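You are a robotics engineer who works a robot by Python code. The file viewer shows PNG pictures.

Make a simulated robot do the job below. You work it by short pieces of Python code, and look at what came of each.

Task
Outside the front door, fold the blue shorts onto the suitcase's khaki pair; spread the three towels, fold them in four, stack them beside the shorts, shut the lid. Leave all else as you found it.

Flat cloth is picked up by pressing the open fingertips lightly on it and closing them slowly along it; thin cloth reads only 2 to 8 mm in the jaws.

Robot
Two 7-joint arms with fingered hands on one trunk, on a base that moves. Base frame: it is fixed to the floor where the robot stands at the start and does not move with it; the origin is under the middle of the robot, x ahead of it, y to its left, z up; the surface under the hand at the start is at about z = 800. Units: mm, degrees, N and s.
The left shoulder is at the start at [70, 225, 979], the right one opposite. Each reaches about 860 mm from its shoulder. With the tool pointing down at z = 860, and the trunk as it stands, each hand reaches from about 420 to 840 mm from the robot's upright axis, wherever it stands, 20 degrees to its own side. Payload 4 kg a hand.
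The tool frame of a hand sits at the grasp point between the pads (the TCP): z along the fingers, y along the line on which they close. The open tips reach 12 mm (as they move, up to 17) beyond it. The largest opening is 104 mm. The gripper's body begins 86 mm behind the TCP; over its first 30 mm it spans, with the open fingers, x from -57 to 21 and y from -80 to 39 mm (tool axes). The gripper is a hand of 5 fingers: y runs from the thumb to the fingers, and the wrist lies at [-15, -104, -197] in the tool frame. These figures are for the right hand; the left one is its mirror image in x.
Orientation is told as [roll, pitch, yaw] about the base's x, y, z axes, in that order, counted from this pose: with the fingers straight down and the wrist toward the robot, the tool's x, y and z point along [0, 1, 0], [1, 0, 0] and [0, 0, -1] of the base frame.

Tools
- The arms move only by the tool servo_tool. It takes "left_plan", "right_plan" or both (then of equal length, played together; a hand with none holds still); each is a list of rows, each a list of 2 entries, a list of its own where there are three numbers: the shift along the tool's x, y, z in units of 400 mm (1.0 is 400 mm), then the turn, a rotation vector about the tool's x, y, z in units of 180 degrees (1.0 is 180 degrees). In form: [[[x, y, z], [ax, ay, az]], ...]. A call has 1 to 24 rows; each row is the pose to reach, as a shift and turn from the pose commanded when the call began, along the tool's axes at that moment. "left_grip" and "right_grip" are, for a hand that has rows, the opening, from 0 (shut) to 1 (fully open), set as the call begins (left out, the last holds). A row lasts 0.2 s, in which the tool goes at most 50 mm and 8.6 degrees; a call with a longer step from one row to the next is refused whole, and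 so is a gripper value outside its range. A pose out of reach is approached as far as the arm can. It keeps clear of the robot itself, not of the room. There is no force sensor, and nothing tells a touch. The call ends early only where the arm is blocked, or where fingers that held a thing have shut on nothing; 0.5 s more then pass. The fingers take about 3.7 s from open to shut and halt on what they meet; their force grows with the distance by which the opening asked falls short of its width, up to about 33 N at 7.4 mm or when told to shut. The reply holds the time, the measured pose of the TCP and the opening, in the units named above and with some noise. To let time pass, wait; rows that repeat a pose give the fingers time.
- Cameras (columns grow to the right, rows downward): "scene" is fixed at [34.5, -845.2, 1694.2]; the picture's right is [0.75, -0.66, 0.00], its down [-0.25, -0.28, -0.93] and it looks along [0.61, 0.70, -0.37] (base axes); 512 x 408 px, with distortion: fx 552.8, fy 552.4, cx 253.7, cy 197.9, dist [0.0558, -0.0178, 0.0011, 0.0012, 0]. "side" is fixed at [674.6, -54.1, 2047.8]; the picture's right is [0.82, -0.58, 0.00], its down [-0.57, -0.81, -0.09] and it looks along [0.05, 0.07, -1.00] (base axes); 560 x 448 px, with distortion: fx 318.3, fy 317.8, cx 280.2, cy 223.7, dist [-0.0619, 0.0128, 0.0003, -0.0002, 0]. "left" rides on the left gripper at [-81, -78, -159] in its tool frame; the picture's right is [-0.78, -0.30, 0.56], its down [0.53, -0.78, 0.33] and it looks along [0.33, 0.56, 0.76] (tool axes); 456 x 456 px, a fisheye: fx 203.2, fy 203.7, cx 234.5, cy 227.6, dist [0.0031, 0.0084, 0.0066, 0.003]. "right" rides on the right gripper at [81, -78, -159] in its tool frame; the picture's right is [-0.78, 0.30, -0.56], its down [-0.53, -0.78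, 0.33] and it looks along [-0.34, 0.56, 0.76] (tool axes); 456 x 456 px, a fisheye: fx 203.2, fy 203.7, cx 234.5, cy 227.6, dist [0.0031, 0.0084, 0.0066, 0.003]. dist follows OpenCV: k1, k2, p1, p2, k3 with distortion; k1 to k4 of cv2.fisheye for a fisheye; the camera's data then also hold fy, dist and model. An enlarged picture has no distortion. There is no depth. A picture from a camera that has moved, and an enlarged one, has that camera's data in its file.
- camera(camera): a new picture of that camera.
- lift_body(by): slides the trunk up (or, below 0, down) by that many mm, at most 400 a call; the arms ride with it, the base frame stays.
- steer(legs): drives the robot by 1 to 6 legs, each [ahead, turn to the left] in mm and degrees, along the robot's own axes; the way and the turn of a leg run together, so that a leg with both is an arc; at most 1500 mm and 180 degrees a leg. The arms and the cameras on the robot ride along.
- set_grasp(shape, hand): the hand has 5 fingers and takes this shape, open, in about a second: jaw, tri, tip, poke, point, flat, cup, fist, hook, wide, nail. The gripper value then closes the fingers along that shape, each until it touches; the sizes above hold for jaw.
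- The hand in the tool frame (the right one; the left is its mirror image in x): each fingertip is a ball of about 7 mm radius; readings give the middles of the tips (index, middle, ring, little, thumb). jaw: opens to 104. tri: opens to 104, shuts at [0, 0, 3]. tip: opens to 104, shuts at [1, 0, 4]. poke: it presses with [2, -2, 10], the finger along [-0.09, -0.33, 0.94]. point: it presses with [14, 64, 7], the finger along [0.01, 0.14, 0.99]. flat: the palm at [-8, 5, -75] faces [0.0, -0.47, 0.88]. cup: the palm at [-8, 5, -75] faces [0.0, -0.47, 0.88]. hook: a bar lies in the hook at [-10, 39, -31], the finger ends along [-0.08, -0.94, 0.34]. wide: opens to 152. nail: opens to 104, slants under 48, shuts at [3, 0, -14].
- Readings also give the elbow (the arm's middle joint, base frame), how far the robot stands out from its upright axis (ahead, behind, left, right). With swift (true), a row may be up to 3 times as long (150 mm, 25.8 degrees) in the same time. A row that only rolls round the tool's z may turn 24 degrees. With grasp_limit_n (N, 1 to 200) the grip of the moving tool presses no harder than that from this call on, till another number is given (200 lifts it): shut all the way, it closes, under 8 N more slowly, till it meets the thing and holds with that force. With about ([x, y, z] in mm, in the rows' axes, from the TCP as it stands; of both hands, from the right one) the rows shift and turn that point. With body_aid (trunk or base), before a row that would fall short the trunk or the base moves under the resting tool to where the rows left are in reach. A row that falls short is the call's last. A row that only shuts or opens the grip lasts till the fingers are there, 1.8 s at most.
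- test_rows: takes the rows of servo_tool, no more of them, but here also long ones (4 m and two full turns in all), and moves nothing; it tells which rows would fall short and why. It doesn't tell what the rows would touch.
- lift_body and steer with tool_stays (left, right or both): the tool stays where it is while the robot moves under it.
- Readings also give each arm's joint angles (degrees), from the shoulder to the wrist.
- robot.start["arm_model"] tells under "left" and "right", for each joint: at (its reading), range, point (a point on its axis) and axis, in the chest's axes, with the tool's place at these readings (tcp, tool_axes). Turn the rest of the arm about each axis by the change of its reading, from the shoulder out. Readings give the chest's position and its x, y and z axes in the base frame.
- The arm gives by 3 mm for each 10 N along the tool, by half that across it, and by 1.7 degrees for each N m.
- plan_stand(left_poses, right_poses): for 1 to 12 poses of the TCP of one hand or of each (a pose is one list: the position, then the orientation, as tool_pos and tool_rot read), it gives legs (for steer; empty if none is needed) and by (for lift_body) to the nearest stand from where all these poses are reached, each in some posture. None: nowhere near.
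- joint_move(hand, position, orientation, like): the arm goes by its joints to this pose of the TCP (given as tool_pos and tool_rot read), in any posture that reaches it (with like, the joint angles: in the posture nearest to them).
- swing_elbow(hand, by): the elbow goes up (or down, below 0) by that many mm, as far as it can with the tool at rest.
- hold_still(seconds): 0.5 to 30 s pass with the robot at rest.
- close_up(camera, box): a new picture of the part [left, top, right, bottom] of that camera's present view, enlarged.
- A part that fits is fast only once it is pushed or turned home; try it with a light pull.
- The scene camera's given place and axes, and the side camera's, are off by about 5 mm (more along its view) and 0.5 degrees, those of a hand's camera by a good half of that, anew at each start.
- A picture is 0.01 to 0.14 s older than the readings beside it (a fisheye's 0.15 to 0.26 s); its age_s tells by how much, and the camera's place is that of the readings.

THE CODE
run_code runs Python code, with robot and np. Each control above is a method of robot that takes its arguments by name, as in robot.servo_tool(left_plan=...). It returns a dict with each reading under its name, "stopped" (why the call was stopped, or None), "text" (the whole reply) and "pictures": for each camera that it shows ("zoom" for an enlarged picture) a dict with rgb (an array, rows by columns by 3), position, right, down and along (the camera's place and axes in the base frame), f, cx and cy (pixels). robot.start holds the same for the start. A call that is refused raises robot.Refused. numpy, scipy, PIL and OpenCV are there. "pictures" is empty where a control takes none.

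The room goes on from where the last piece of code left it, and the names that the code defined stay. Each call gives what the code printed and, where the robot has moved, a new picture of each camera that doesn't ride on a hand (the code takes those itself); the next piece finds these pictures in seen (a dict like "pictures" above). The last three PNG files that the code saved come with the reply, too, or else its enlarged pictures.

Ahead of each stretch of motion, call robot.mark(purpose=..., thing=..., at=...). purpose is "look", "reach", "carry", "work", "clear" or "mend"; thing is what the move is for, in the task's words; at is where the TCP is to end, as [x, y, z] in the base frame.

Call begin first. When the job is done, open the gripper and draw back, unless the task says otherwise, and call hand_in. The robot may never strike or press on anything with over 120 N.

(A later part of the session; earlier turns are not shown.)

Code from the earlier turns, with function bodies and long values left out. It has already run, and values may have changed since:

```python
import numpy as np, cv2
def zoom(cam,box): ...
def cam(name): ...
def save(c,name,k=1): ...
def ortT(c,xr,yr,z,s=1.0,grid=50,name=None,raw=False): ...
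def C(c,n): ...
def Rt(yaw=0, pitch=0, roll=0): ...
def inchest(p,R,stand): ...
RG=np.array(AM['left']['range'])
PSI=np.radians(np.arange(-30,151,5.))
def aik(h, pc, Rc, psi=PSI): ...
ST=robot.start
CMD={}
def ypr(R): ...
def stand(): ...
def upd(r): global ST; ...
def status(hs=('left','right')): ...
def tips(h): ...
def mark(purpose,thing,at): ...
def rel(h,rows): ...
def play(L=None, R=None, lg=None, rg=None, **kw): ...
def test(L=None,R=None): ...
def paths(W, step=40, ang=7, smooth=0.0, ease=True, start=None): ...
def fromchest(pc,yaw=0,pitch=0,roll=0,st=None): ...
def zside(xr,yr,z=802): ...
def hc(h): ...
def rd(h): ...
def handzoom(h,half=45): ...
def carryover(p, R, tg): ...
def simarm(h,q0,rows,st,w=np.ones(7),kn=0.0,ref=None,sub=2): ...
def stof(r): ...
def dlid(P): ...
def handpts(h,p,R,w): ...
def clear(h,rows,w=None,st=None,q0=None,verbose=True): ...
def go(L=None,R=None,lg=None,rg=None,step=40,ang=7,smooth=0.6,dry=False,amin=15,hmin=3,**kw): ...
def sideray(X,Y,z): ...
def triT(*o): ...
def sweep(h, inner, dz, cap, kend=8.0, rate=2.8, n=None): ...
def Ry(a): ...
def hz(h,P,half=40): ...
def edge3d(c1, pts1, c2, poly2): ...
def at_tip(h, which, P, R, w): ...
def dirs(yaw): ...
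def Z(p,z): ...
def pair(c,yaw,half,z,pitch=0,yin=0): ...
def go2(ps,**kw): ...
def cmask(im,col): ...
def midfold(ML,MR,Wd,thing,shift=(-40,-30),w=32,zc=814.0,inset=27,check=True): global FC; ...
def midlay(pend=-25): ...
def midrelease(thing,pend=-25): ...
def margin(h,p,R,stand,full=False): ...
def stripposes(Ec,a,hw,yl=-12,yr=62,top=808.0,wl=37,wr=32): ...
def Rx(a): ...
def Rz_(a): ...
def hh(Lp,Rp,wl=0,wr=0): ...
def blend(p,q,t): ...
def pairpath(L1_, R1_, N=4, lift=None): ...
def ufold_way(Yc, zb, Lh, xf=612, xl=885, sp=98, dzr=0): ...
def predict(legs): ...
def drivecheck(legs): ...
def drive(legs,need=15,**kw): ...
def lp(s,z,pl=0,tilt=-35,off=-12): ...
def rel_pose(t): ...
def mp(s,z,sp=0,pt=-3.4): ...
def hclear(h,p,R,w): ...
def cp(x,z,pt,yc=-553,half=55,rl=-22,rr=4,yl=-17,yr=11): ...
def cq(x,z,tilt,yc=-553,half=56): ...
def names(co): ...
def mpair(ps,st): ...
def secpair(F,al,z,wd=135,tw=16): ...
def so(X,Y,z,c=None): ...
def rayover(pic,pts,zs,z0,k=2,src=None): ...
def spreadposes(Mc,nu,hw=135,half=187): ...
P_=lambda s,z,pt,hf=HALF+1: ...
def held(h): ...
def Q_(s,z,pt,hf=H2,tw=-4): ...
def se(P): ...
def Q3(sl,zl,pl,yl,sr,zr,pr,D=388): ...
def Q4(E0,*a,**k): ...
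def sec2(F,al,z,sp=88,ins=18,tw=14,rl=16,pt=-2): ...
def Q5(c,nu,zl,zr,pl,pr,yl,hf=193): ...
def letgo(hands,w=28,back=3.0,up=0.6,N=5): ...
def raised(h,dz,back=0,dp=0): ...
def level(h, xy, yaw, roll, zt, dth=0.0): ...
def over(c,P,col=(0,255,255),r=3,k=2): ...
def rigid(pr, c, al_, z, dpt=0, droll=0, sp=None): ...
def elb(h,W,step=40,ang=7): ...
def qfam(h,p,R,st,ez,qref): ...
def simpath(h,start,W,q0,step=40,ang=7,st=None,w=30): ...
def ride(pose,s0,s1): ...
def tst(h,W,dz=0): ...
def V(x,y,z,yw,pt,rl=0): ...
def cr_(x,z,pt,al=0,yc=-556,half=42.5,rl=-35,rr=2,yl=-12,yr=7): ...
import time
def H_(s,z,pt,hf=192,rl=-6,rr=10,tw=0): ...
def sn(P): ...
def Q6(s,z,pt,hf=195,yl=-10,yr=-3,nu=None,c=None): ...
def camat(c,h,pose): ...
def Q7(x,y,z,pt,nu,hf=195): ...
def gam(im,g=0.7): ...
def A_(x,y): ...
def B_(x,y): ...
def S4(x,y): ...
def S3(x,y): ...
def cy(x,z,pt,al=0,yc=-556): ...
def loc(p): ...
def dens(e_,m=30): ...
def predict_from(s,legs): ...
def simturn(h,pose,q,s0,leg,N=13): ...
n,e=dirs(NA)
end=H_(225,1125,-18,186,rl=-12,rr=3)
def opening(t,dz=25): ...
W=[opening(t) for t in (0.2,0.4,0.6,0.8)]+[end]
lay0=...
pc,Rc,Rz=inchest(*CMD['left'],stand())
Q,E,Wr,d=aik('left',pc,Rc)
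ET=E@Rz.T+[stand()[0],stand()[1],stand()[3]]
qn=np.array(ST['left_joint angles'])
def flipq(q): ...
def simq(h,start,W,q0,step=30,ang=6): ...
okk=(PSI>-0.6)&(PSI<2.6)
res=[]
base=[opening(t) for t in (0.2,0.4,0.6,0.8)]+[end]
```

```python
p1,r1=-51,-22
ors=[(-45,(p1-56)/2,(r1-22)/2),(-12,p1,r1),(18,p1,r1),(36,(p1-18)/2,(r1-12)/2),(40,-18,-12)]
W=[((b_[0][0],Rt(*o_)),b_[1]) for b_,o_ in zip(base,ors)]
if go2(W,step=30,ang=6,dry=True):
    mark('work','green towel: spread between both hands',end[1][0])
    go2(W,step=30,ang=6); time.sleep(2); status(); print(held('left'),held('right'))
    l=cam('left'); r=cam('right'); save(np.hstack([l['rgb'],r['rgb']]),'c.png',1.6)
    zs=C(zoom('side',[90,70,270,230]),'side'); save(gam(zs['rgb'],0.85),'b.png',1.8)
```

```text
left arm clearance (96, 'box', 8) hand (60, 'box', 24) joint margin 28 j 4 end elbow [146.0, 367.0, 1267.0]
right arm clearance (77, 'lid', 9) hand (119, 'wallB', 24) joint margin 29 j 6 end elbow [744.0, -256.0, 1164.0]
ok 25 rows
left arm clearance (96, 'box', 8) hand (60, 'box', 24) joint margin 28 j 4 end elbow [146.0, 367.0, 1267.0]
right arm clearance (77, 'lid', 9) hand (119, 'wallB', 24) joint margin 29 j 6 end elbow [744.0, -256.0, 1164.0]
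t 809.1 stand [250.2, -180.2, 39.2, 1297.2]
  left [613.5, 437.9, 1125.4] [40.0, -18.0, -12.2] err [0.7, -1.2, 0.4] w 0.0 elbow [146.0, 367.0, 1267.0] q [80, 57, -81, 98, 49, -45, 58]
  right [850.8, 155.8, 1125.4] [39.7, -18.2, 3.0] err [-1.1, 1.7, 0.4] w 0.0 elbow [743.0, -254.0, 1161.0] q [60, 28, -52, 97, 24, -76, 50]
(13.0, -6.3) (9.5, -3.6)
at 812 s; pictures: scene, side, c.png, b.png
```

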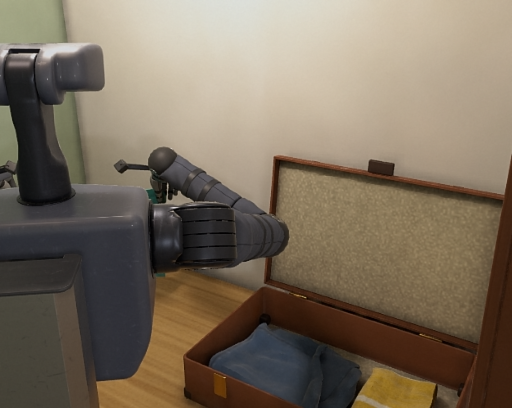

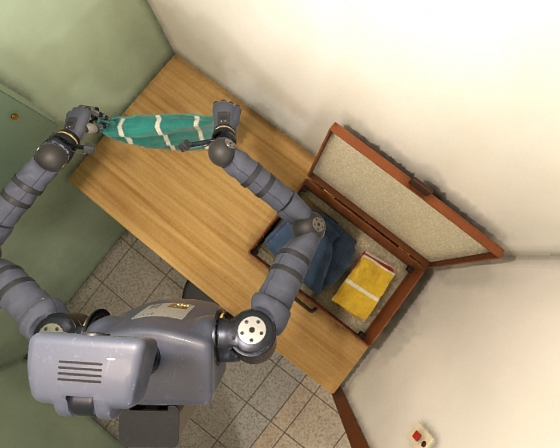

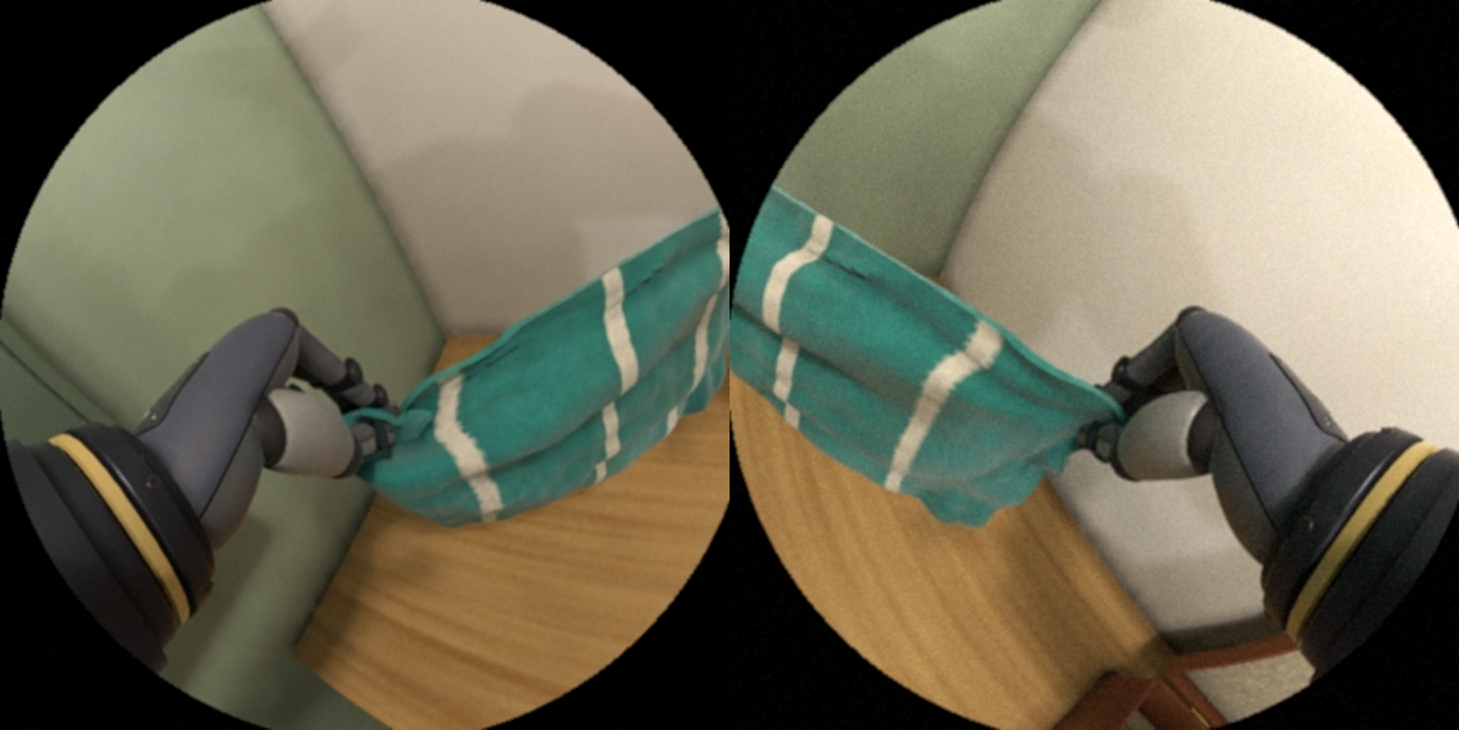

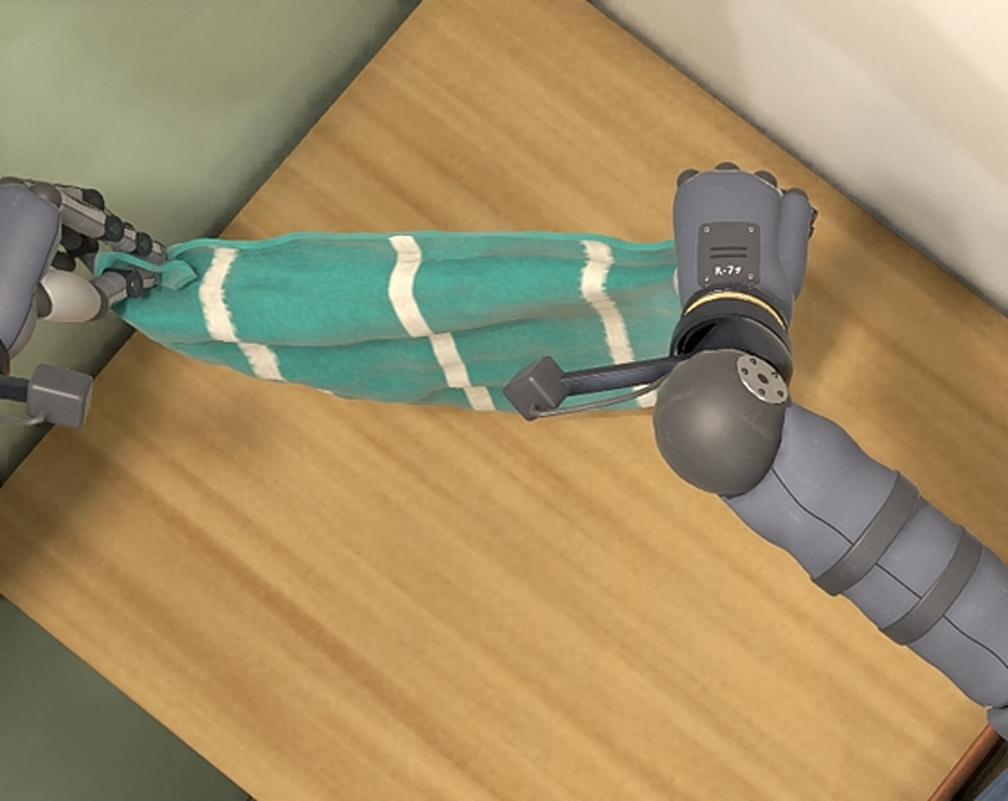

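```python
k=1.6; c0=(CMD['left'][0]+CMD['right'][0])/2
def rep(nm,t): p,er=t; print(nm,p,er,'n',round((p-c0)@n),'e',round((p-c0)@e))
rep('mid bottom',triT((l,(600/k,479/k)),(r,((793-729.6)/k,425/k)),(zs,(483/1.8,410/1.8))))
rep('mid top',triT((l,(611/k,270/k)),(r,((824-729.6)/k,217/k)),(zs,(403/1.8,236/1.8))))
rep('R stripe bottom',triT((l,(673/k,425/k)),(r,((893-729.6)/k,488/k))))
rep('L stripe bottom',triT((l,(490/k,519/k)),(zs,(330/1.8,392/1.8))))
a=zoom('left',[200,230,340,350]); b=zoom('right',[90,230,240,345]); save(gam(a['rgb']),'a.png',1.8); save(gam(b['rgb']),'b.png',1.8)
```

```text
mid bottom [684.9 303.9 930.2] [1.  1.3 0.6] n -32 e -36
mid top [ 724.7  310.5 1145.1] [0.4 3.3 3.4] n 3 e -16
R stripe bottom [767.  219.7 911. ] [1.6 1.6] n -23 e 81
L stripe bottom [624.6 410.2 918.6] [0.9 0.9] n -10 e -156
at 812 s; pictures: a.png, b.png
```

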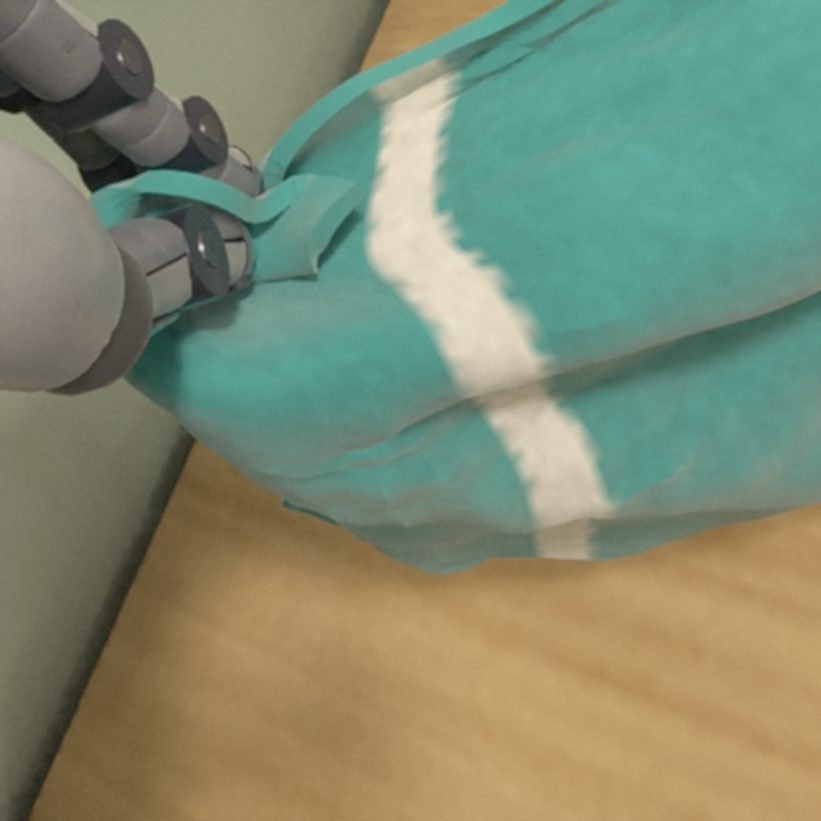

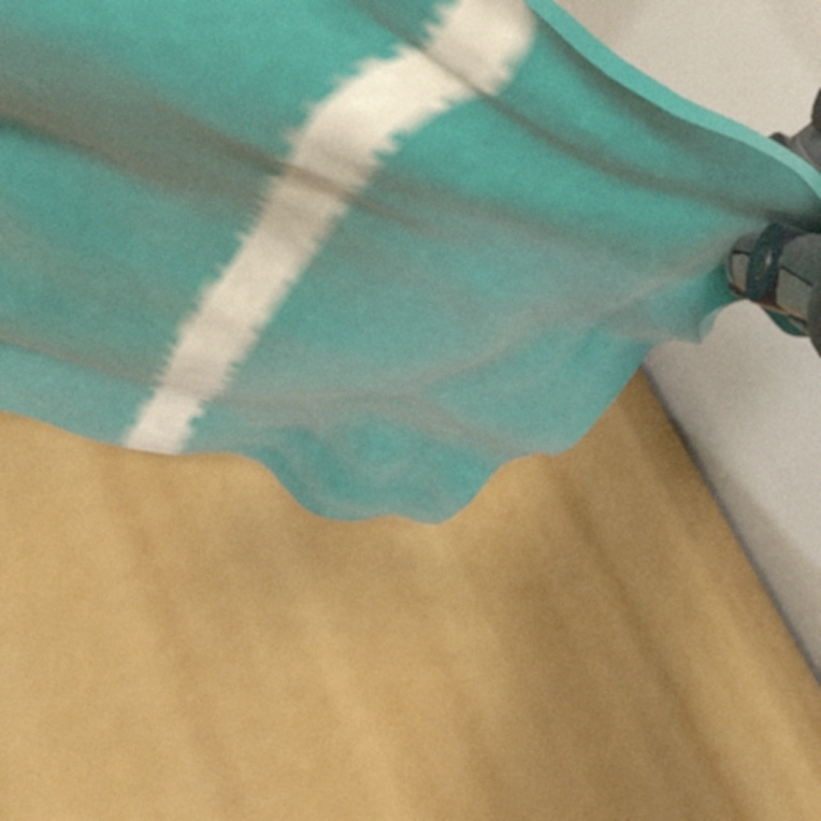

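```python
rl_=-14
lay0=[H_(262,1075,-20,183,rl_,3),H_(236,1034,-24,183,rl_,3),H_(160,968,-22,183,rl_,3),H_(75,892,-18,183,rl_,3),H_(22,846,-14,183,rl_,3),H_(0,826,-13,183,rl_,3)]
if go2(lay0,step=20,ang=5,dry=True):
    mark('work','green towel: lay it out flat',lay0[-1][1][0])
    go2(lay0,step=20,ang=5); status(); print(held('left'),held('right'))
    l=cam('left'); r=cam('right'); save(np.hstack([l['rgb'],r['rgb']]),'c.png',1.6)
    zs=zside((380,960),(-20,540),808); ortT(zs,(380,980),(-30,560),806,s=1.8,name='b.png')
```

```text
left arm clearance (78, 'box', 3) hand (41, 'table', 22) joint margin 33 j 4 end elbow [33.0, 303.0, 1148.0]
right arm clearance (36, 'cleft', 22) hand (42, 'cleft', 22) joint margin 32 j 4 end elbow [633.0, -404.0, 1041.0]
ok 23 rows
left arm clearance (78, 'box', 3) hand (41, 'table', 22) joint margin 33 j 4 end elbow [33.0, 303.0, 1148.0]
right arm clearance (36, 'cleft', 22) hand (42, 'cleft', 22) joint margin 32 j 4 end elbow [633.0, -404.0, 1041.0]
t 817.5 stand [250.3, -179.7, 39.2, 1297.2]
  left [442.0, 292.2, 826.7] [39.9, -13.0, -14.0] err [-0.4, 0.0, 0.7] w 0.0 elbow [32.0, 303.0, 1147.0] q [22, 64, -71, 111, -19, -35, 104]
  right [676.8, 12.6, 825.3] [40.3, -13.3, 2.8] err [-0.8, 0.8, -0.7] w 0.0 elbow [633.0, -403.0, 1041.0] q [17, 38, -64, 112, -16, -62, 77]
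(13.0, -6.3) (9.5, -3.6)
at 817 s; pictures: scene, side, c.png, b.png
```

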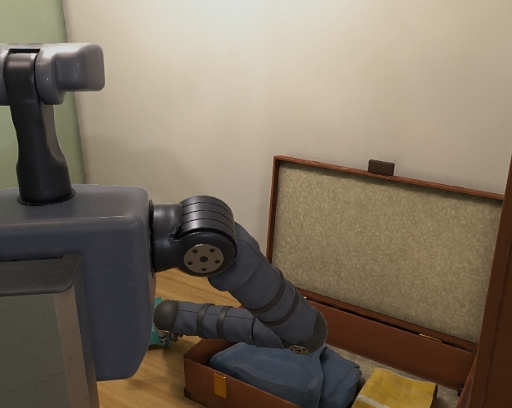

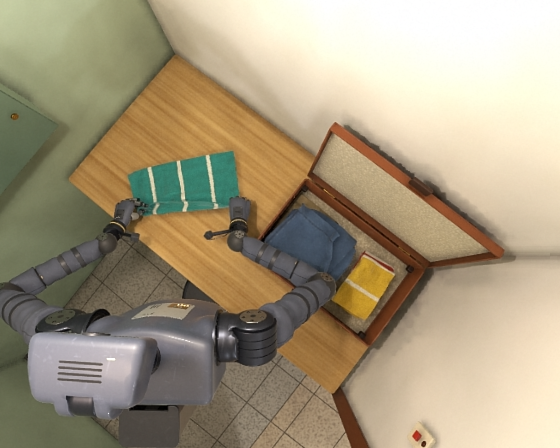

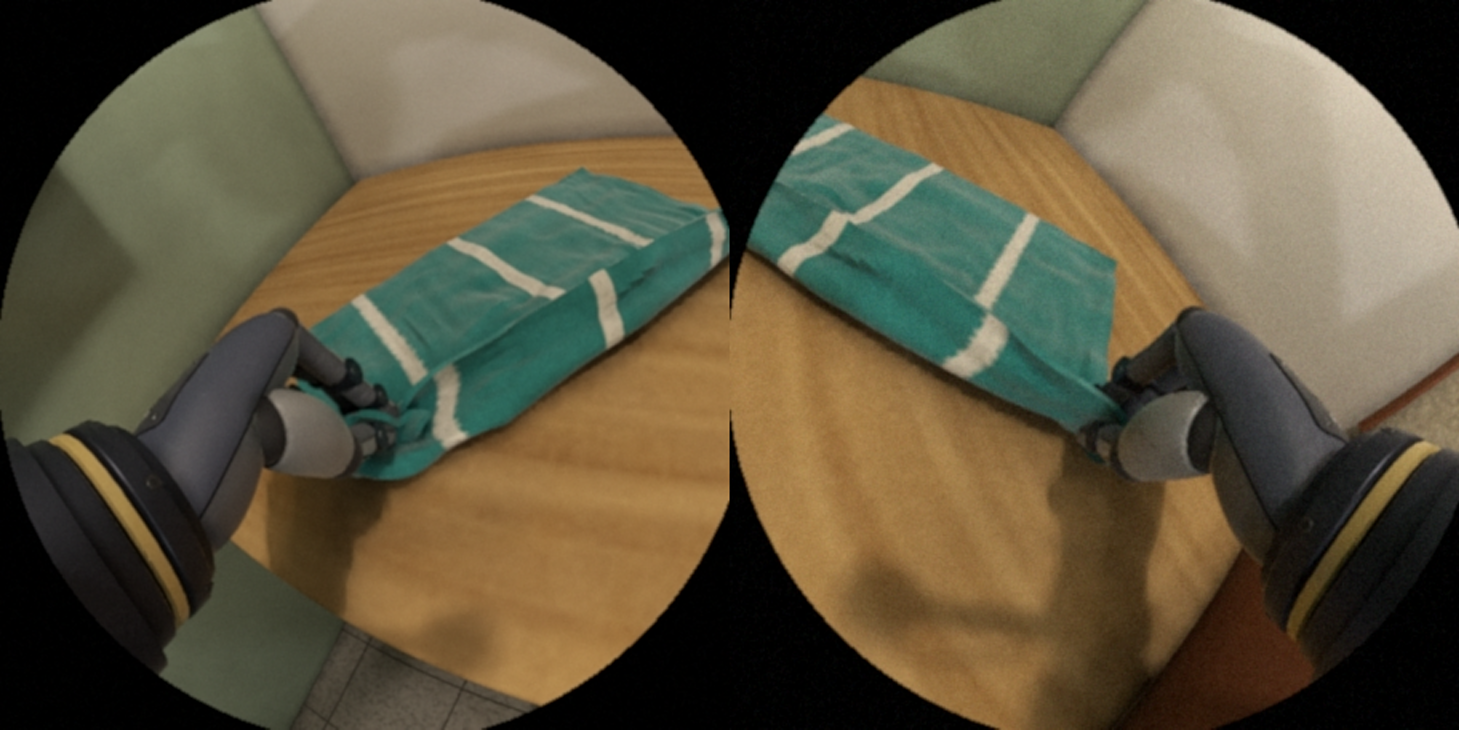

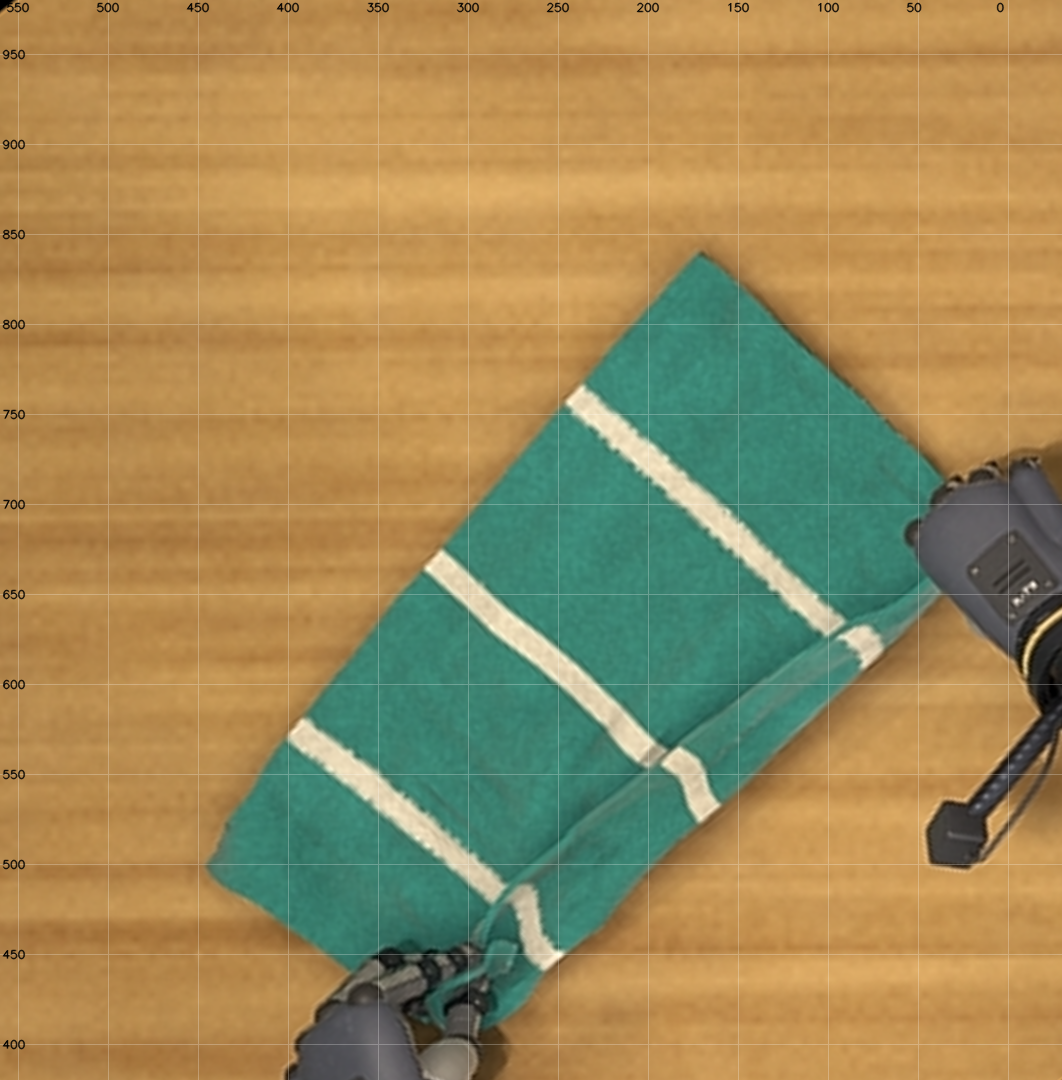

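```python
mark('clear','green towel: let go of the left corner',CMD['left'][0]-20*n+[0,0,8])
r_=letgo(['left'],w=44,back=3.5,up=1.0,N=7); time.sleep(0.8); status()
l=cam('left'); r=cam('right'); save(np.hstack([l['rgb'],r['rgb']]),'c.png',1.6)
a=hz('left',CMD['left'][0]+20*n,60); save(gam(a['rgb']),'a.png',1.8)
zs=zside((380,620),(200,480),815); save(gam(zs['rgb'],0.85),'b.png',1.8)
```

```text
t 819.3 stand [249.9, -179.8, 39.2, 1297.2]
  left [423.1, 276.8, 833.7] [39.9, -13.0, -13.9] err [-0.5, 0.4, 0.7] w 44.6 elbow [17.0, 300.0, 1156.0] q [18, 66, -71, 115, -22, -37, 106]
  right [677.2, 11.9, 826.3] [40.3, -13.2, 2.8] err [-0.4, 0.1, 0.3] w 0.0 elbow [634.0, -404.0, 1042.0] q [17, 39, -64, 112, -16, -62, 77]
at 819 s; pictures: scene, side, c.png, a.png, b.png
```

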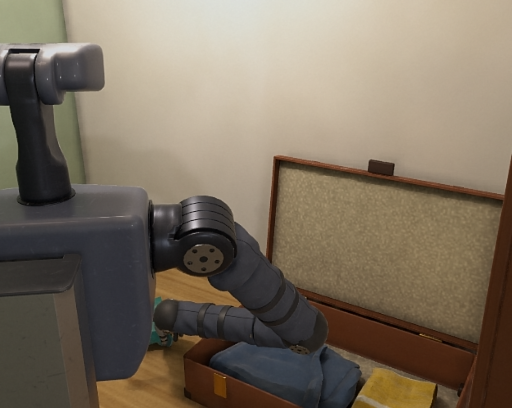

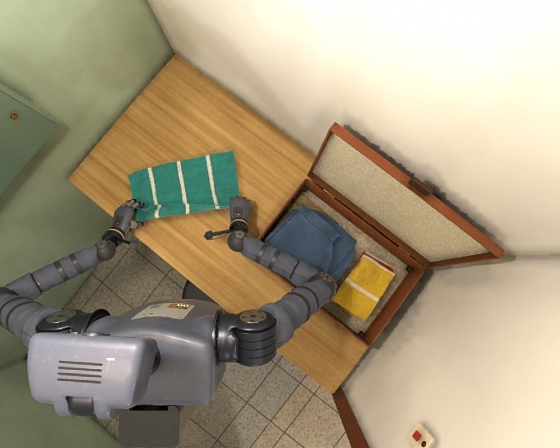

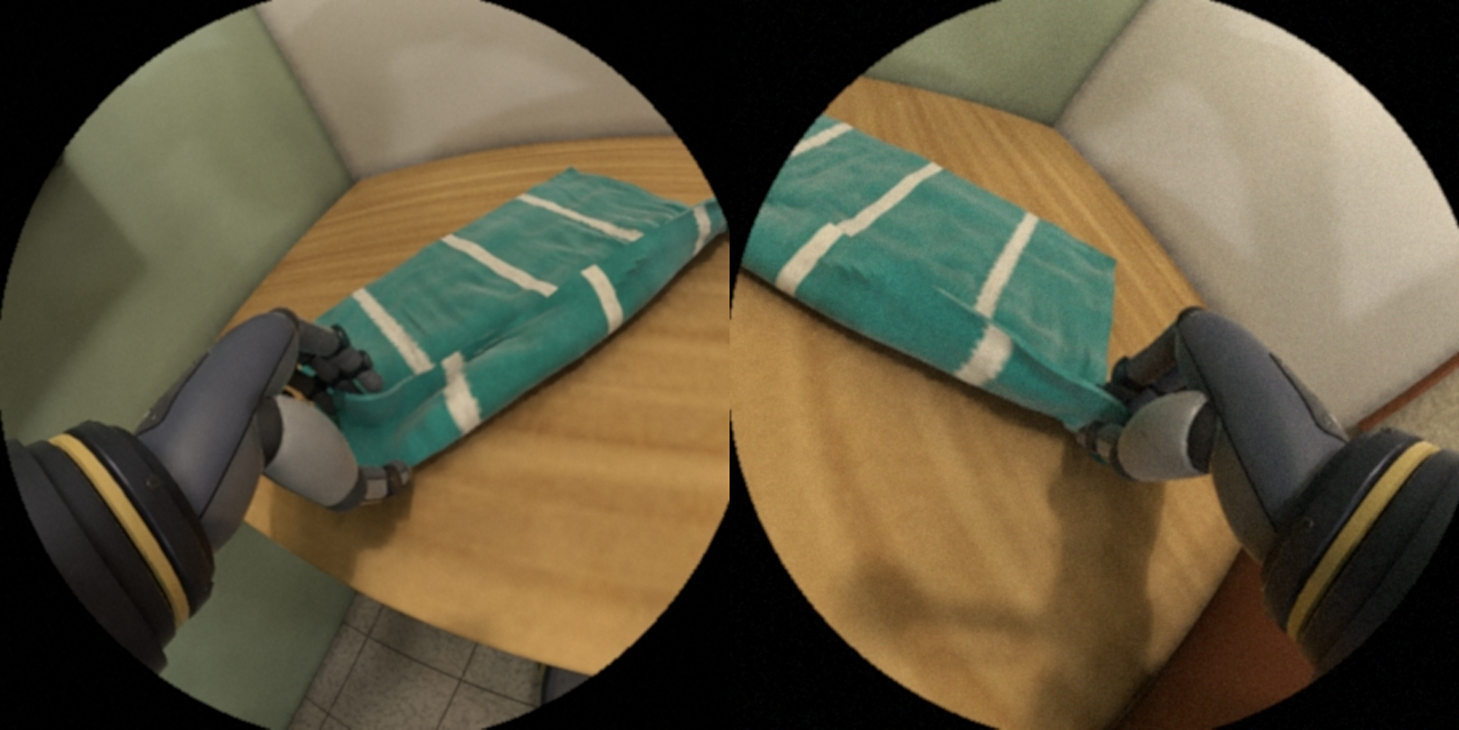

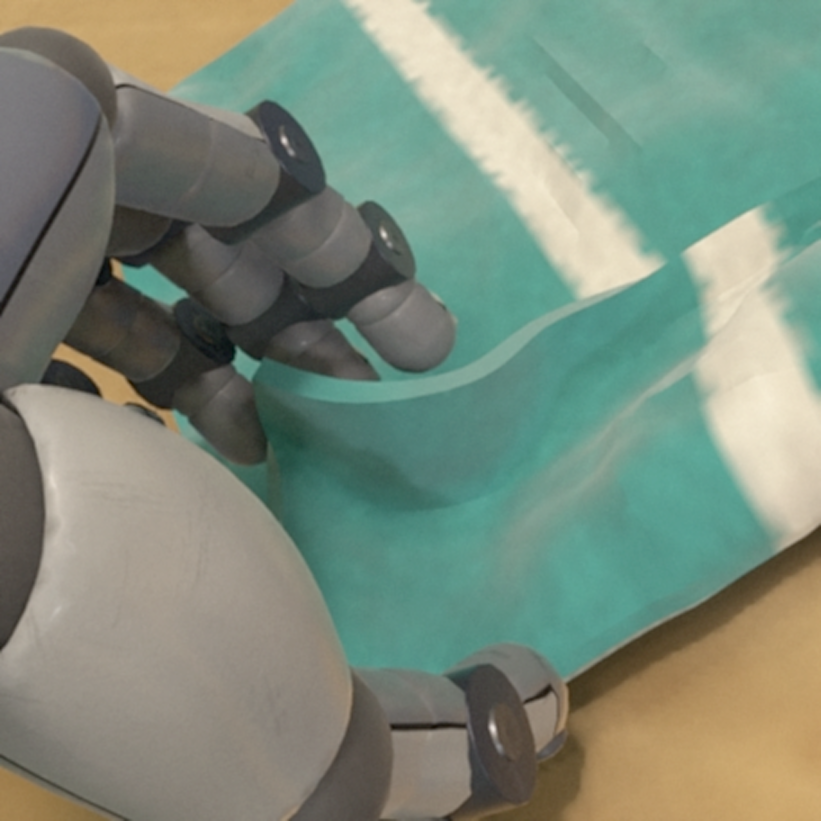

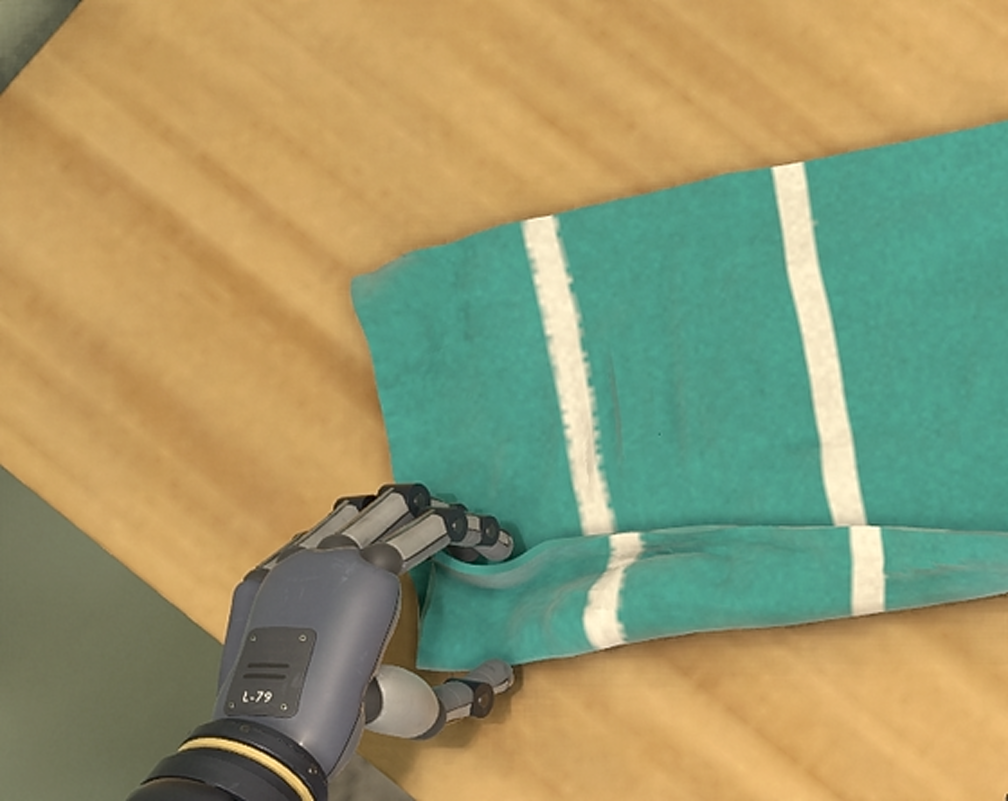

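```python
k=1.8; c0=CMD['left'][0]
for nm,u,v in (('corner',(255,372),(437,553)),('edge1',(360,392),(478,570)),('edge2',(470,372),(515,564)),('edge3',(550,320),(552,541)),('stripe',(685,255),(612,535)),('belly',(785,540),(595,648))):
    rep(nm,triT((a,np.array(u)/k),(zs,np.array(v)/k)))
for t in tips('left'): print(t.round(),round((t-c0)@n),round((t-c0)@e))
z1=zside((400,500),(260,360),830); save(gam(z1['rgb'],0.85),'b.png',1.8)
```

```text
corner [429.8 305.2 851.2] [0.7 0.7] n 23 e -18
edge1 [433.7 289.9 843.2] [1.6 1.6] n 16 e -4
edge2 [445.6 281.5 833. ] [0.2 0.2] n 20 e 10
edge3 [463.3 278.4 823.5] [0.6 0.6] n 32 e 24
stripe [482.2 260.5 819.8] [0.2 0.2] n 35 e 50
belly [436.3 232.3 815.6] [1.5 1.5] n -19 e 42
[450. 290. 838.] 29 6
[440. 303. 833.] 29 -10
[430. 318. 833.] 31 -28
[418. 330. 842.] 30 -44
[401. 258. 825.] -29 0
at 819 s; pictures: b.png
```

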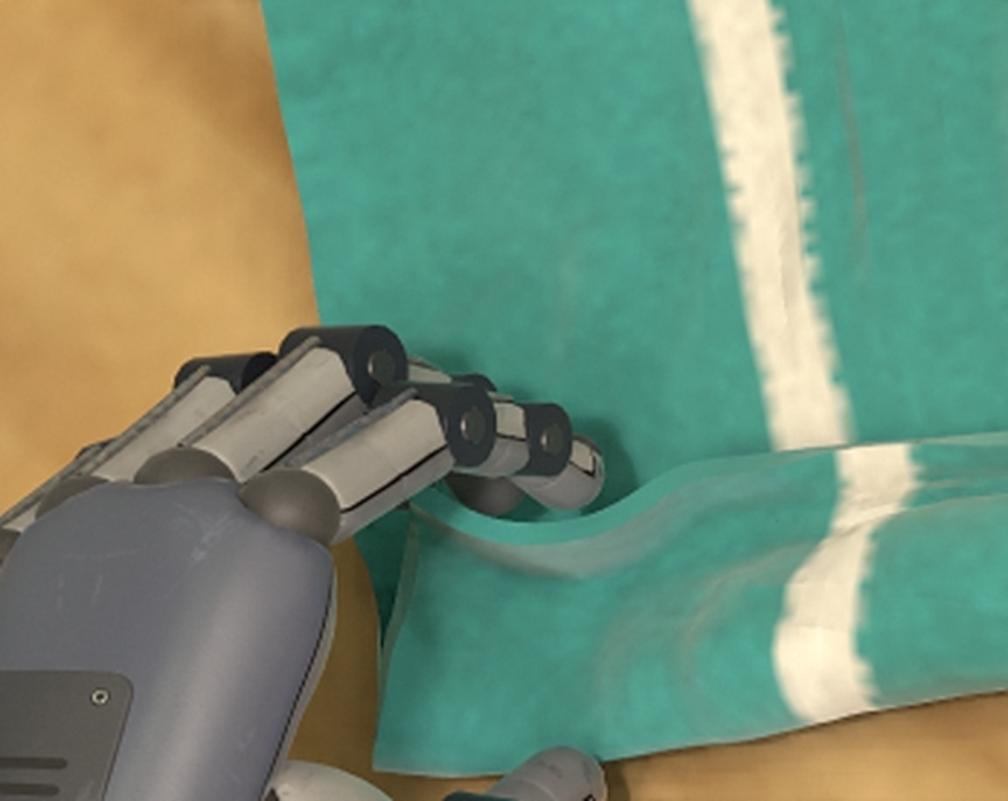

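```python
p0,R0_=CMD['left']; rows=[]
for i in range(1,9):
    pt_=-13+16*min(1,i/2.0); zz=np.interp(i,[0,2,4,7],[833,832,831,826])
    p=p0+14*min(1,i/7)*n-2*min(1,i/3)*e; rows.append((np.array([p[0],p[1],zz]),Rt(40,pt_,-14)))
mark('mend','green towel: re-pinch the corner to pull the hem out',rows[-1][0])
r_=play(L=rows,lg=0); time.sleep(1.0); status(); print(held('left'),held('right'))
a=hz('left',CMD['left'][0]+10*n,55); save(gam(a['rgb']),'a.png',1.8)
z1=zside((400,500),(240,360),830); save(gam(z1['rgb'],0.85),'b.png',1.6)
```

```text
t 821.4 stand [249.9, -179.8, 39.2, 1297.2]
  left [432.7, 287.2, 826.1] [40.0, 3.0, -13.9] err [-0.3, 0.2, 0.1] w 0.0 elbow [53.0, 324.0, 1170.0] q [36, 64, -79, 111, 18, -37, 82]
  right [677.3, 12.1, 826.2] [40.3, -13.2, 2.8] err [-0.4, 0.3, 0.2] w 0.0 elbow [634.0, -404.0, 1042.0] q [17, 38, -64, 112, -16, -62, 77]
(16.7, -9.1) (9.5, -3.6)
at 822 s; pictures: scene, side, a.png, b.png
```

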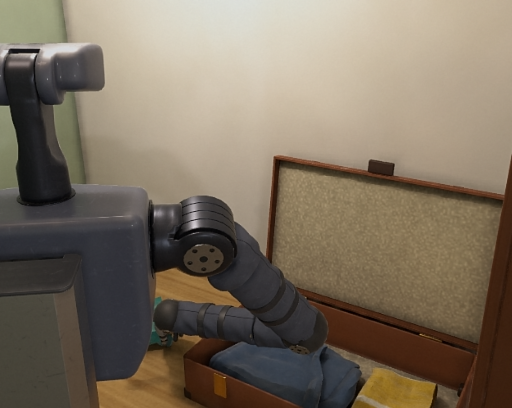

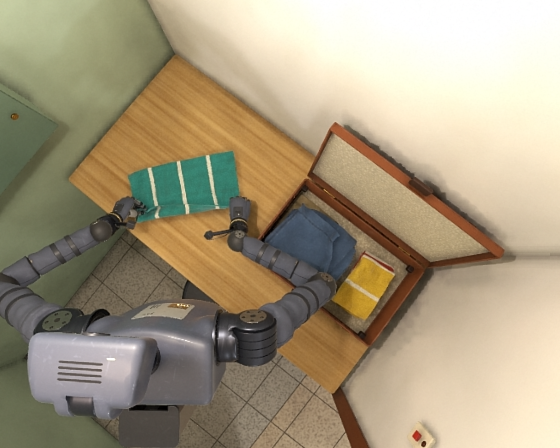

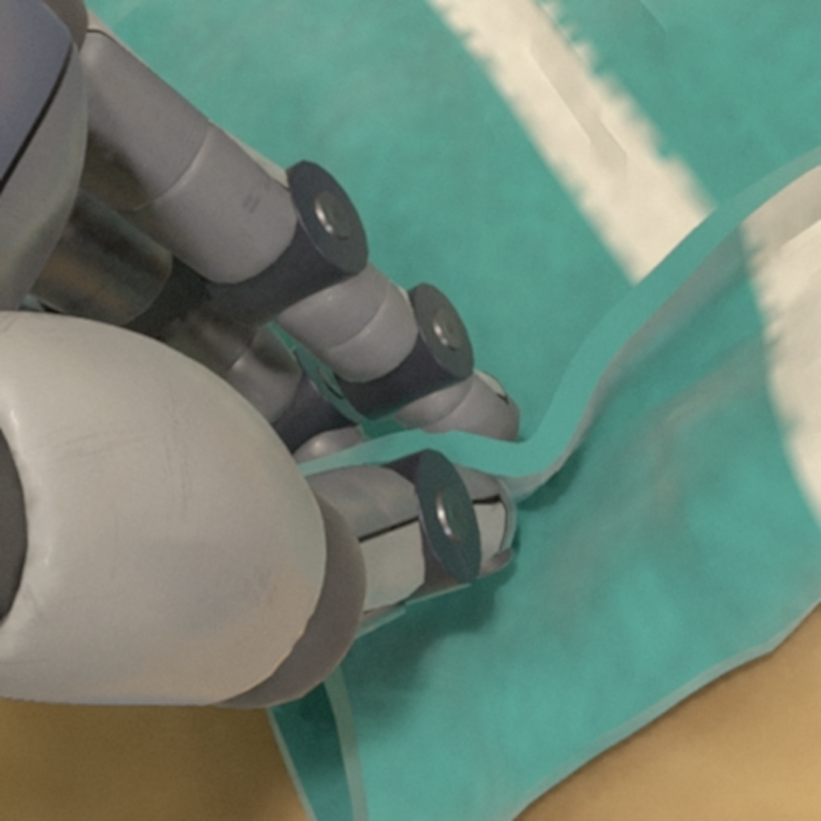

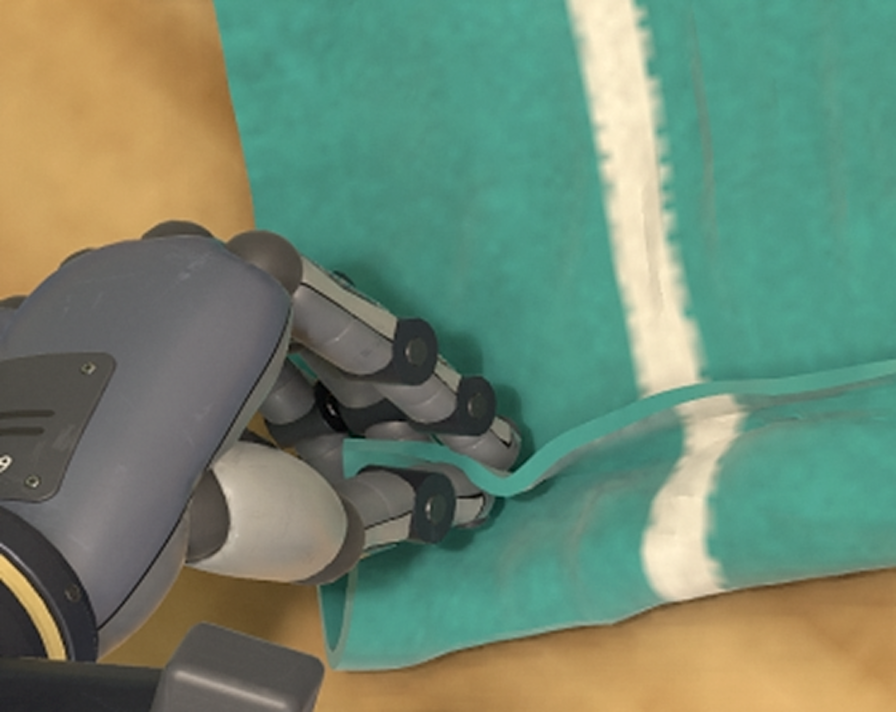

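```python
z1=zside((460,560),(390,480),808); save(gam(z1['rgb'],0.8),'b.png',1.6)
a=hz('right',np.array([505,440,808.]),22); save(gam(a['rgb']),'a.png',1.5)
```

```text
at 822 s; pictures: b.png, a.png
```

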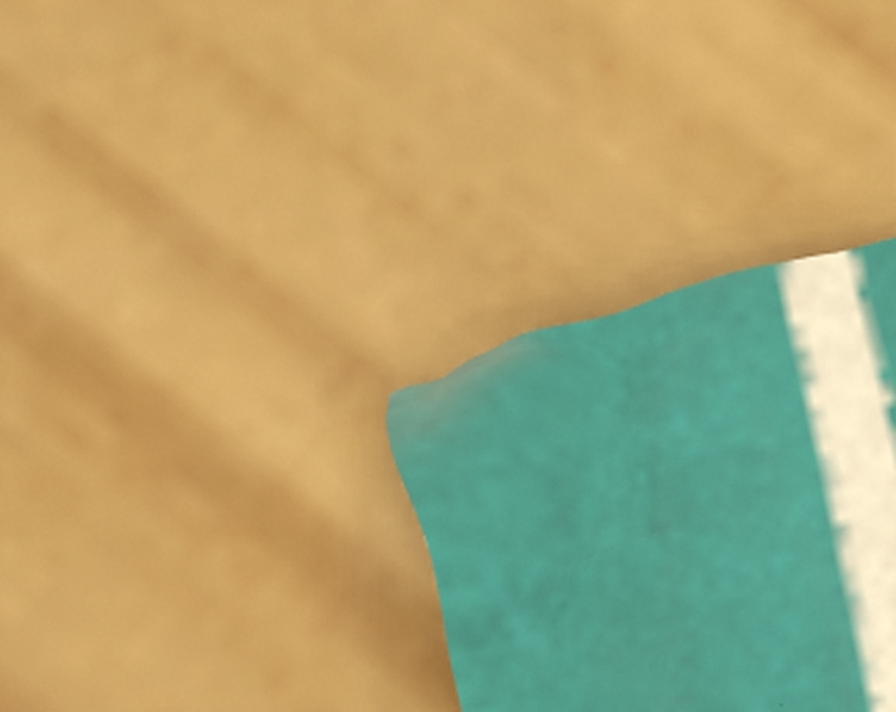

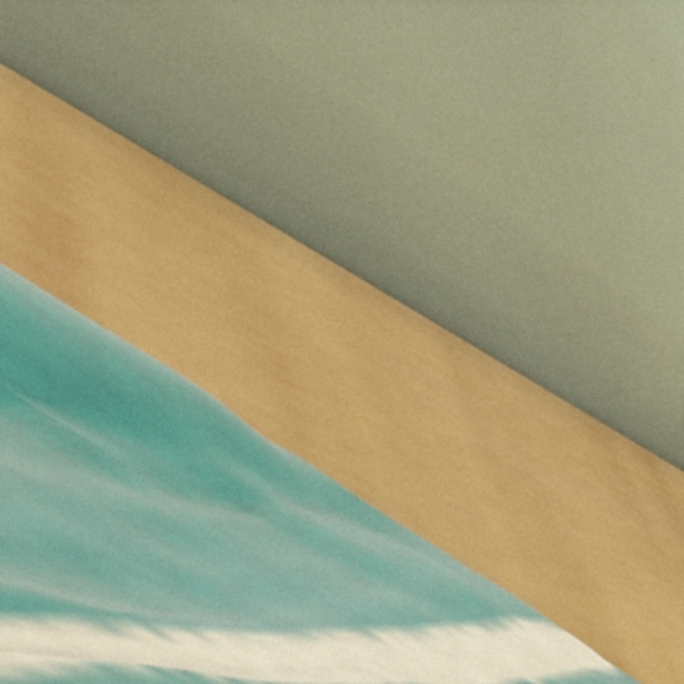

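```python
rl_=-20
up=[H_(0,870,-8,185,-16,3),H_(45,950,-16,186,rl_,3),H_(140,1040,-18,187,rl_,3),H_(225,1105,-18,187,rl_,3)]
if go2(up,step=26,ang=5,dry=True):
    mark('mend','green towel: lift so that the hem falls out',up[-1][1][0])
    go2(up,step=26,ang=5); time.sleep(1.5); status(); print(held('left'),held('right'))
    l=cam('left'); r=cam('right'); save(np.hstack([l['rgb'],r['rgb']]),'c.png',1.6)
    zs=C(zoom('side',[90,70,270,230]),'side'); save(gam(zs['rgb'],0.85),'b.png',1.8)
```

```text
left arm clearance (75, 'box', 15) hand (48, 'box', 14) joint margin 24 j 4 end elbow [133.0, 363.0, 1241.0]
right arm clearance (47, 'cleft', 0) hand (49, 'cleft', 0) joint margin 21 j 4 end elbow [736.0, -258.0, 1147.0]
ok 16 rows
left arm clearance (75, 'box', 15) hand (48, 'box', 14) joint margin 24 j 4 end elbow [133.0, 363.0, 1241.0]
right arm clearance (47, 'cleft', 0) hand (49, 'cleft', 0) joint margin 21 j 4 end elbow [736.0, -258.0, 1147.0]
t 825.9 stand [250.2, -179.6, 39.2, 1297.1]
  left [612.5, 440.6, 1104.7] [40.0, -17.8, -20.2] err [0.3, 0.8, -0.3] w 0.0 elbow [133.0, 363.0, 1244.0] q [72, 58, -75, 95, 56, -36, 53]
  right [851.8, 154.4, 1105.5] [40.1, -17.9, 3.0] err [-0.8, 1.0, 0.5] w 0.0 elbow [736.0, -257.0, 1147.0] q [57, 28, -50, 97, 22, -74, 49]
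(10.1, -4.7) (9.5, -3.6)
at 828 s; pictures: scene, side, c.png, b.png
```

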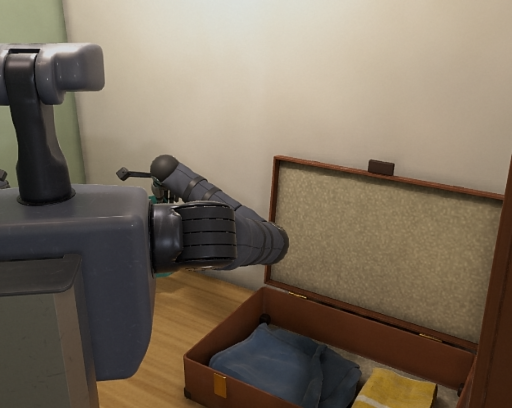

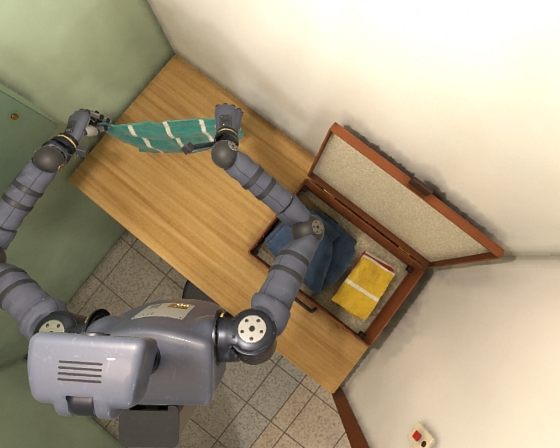

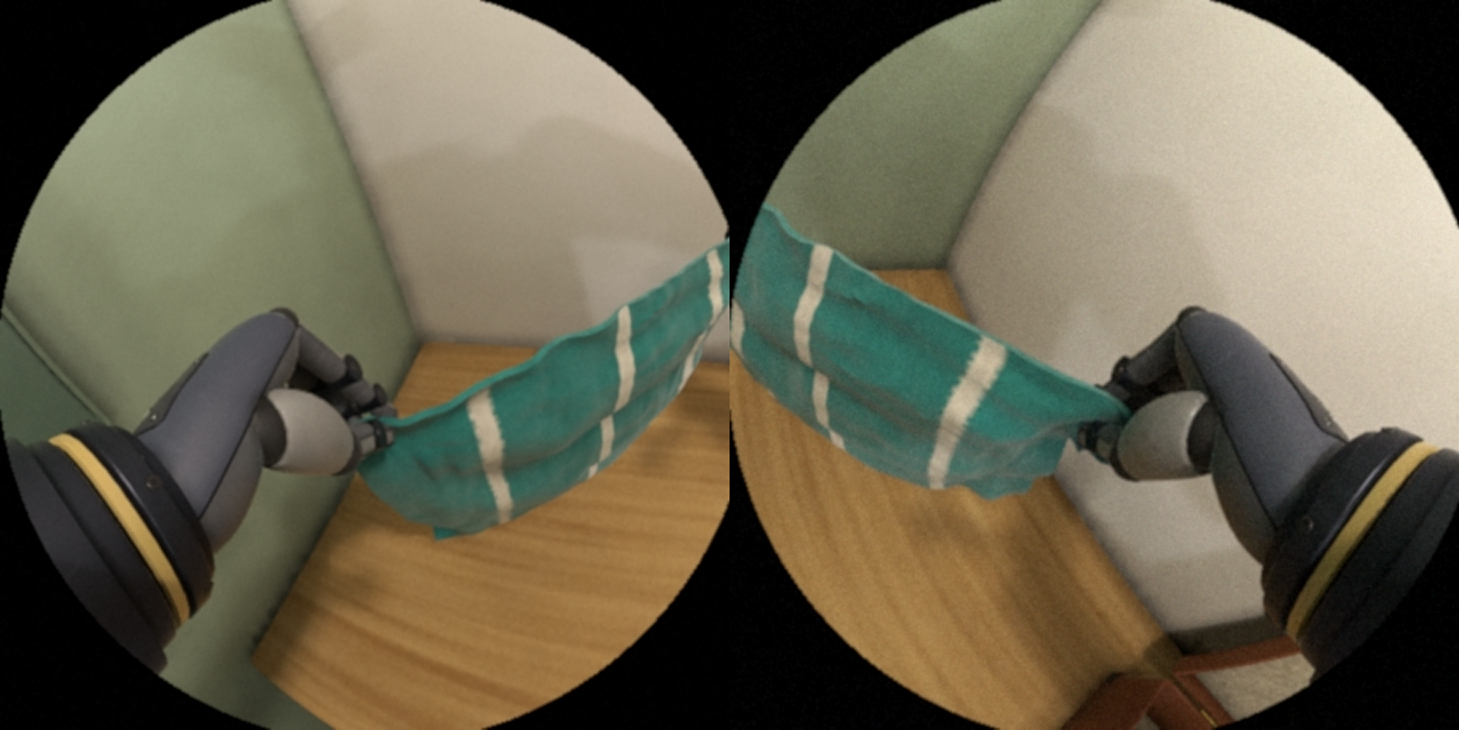

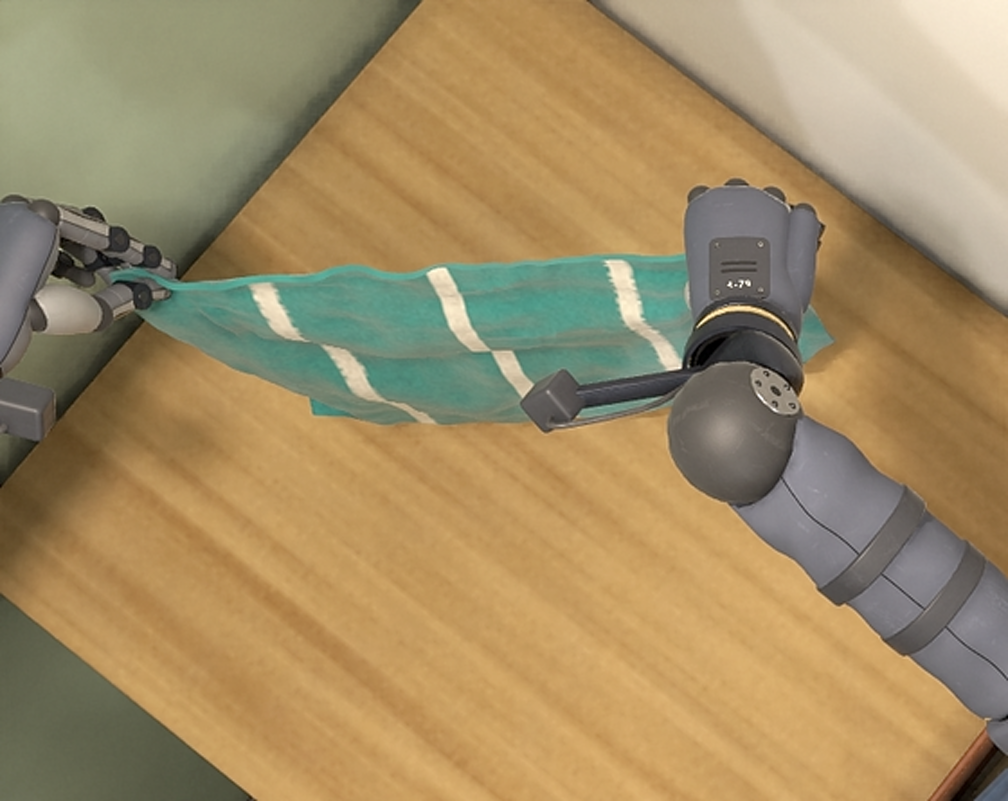

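```python
c0=(CMD['left'][0]+CMD['right'][0])/2
rep('LL corner',triT((l,(437/1.6,540/1.6)),(zs,(312/1.8,413/1.8))))
rep('LL edge',triT((l,(435/1.6,528/1.6)),(zs,(311/1.8,400/1.8))))
rep('L stripe',triT((l,(503/1.6,522/1.6)),(zs,(428/1.8,422/1.8))))
a=zoom('left',[230,280,330,360]); save(gam(a['rgb']),'a.png',1.8)
z1=C(zoom('side',[130,135,170,165]),'side'); save(gam(z1['rgb'],0.85),'b.png',1.6)
```

```text
LL corner [605.4 446.7 860.1] [5.1 5.1] n -1 e -197
LL edge [614.4 448.9 873.7] [7.4 7.4] n 8 e -192
L stripe [657.2 381.1 834.7] [3.7 3.7] n -3 e -113
at 829 s; pictures: a.png, b.png
```

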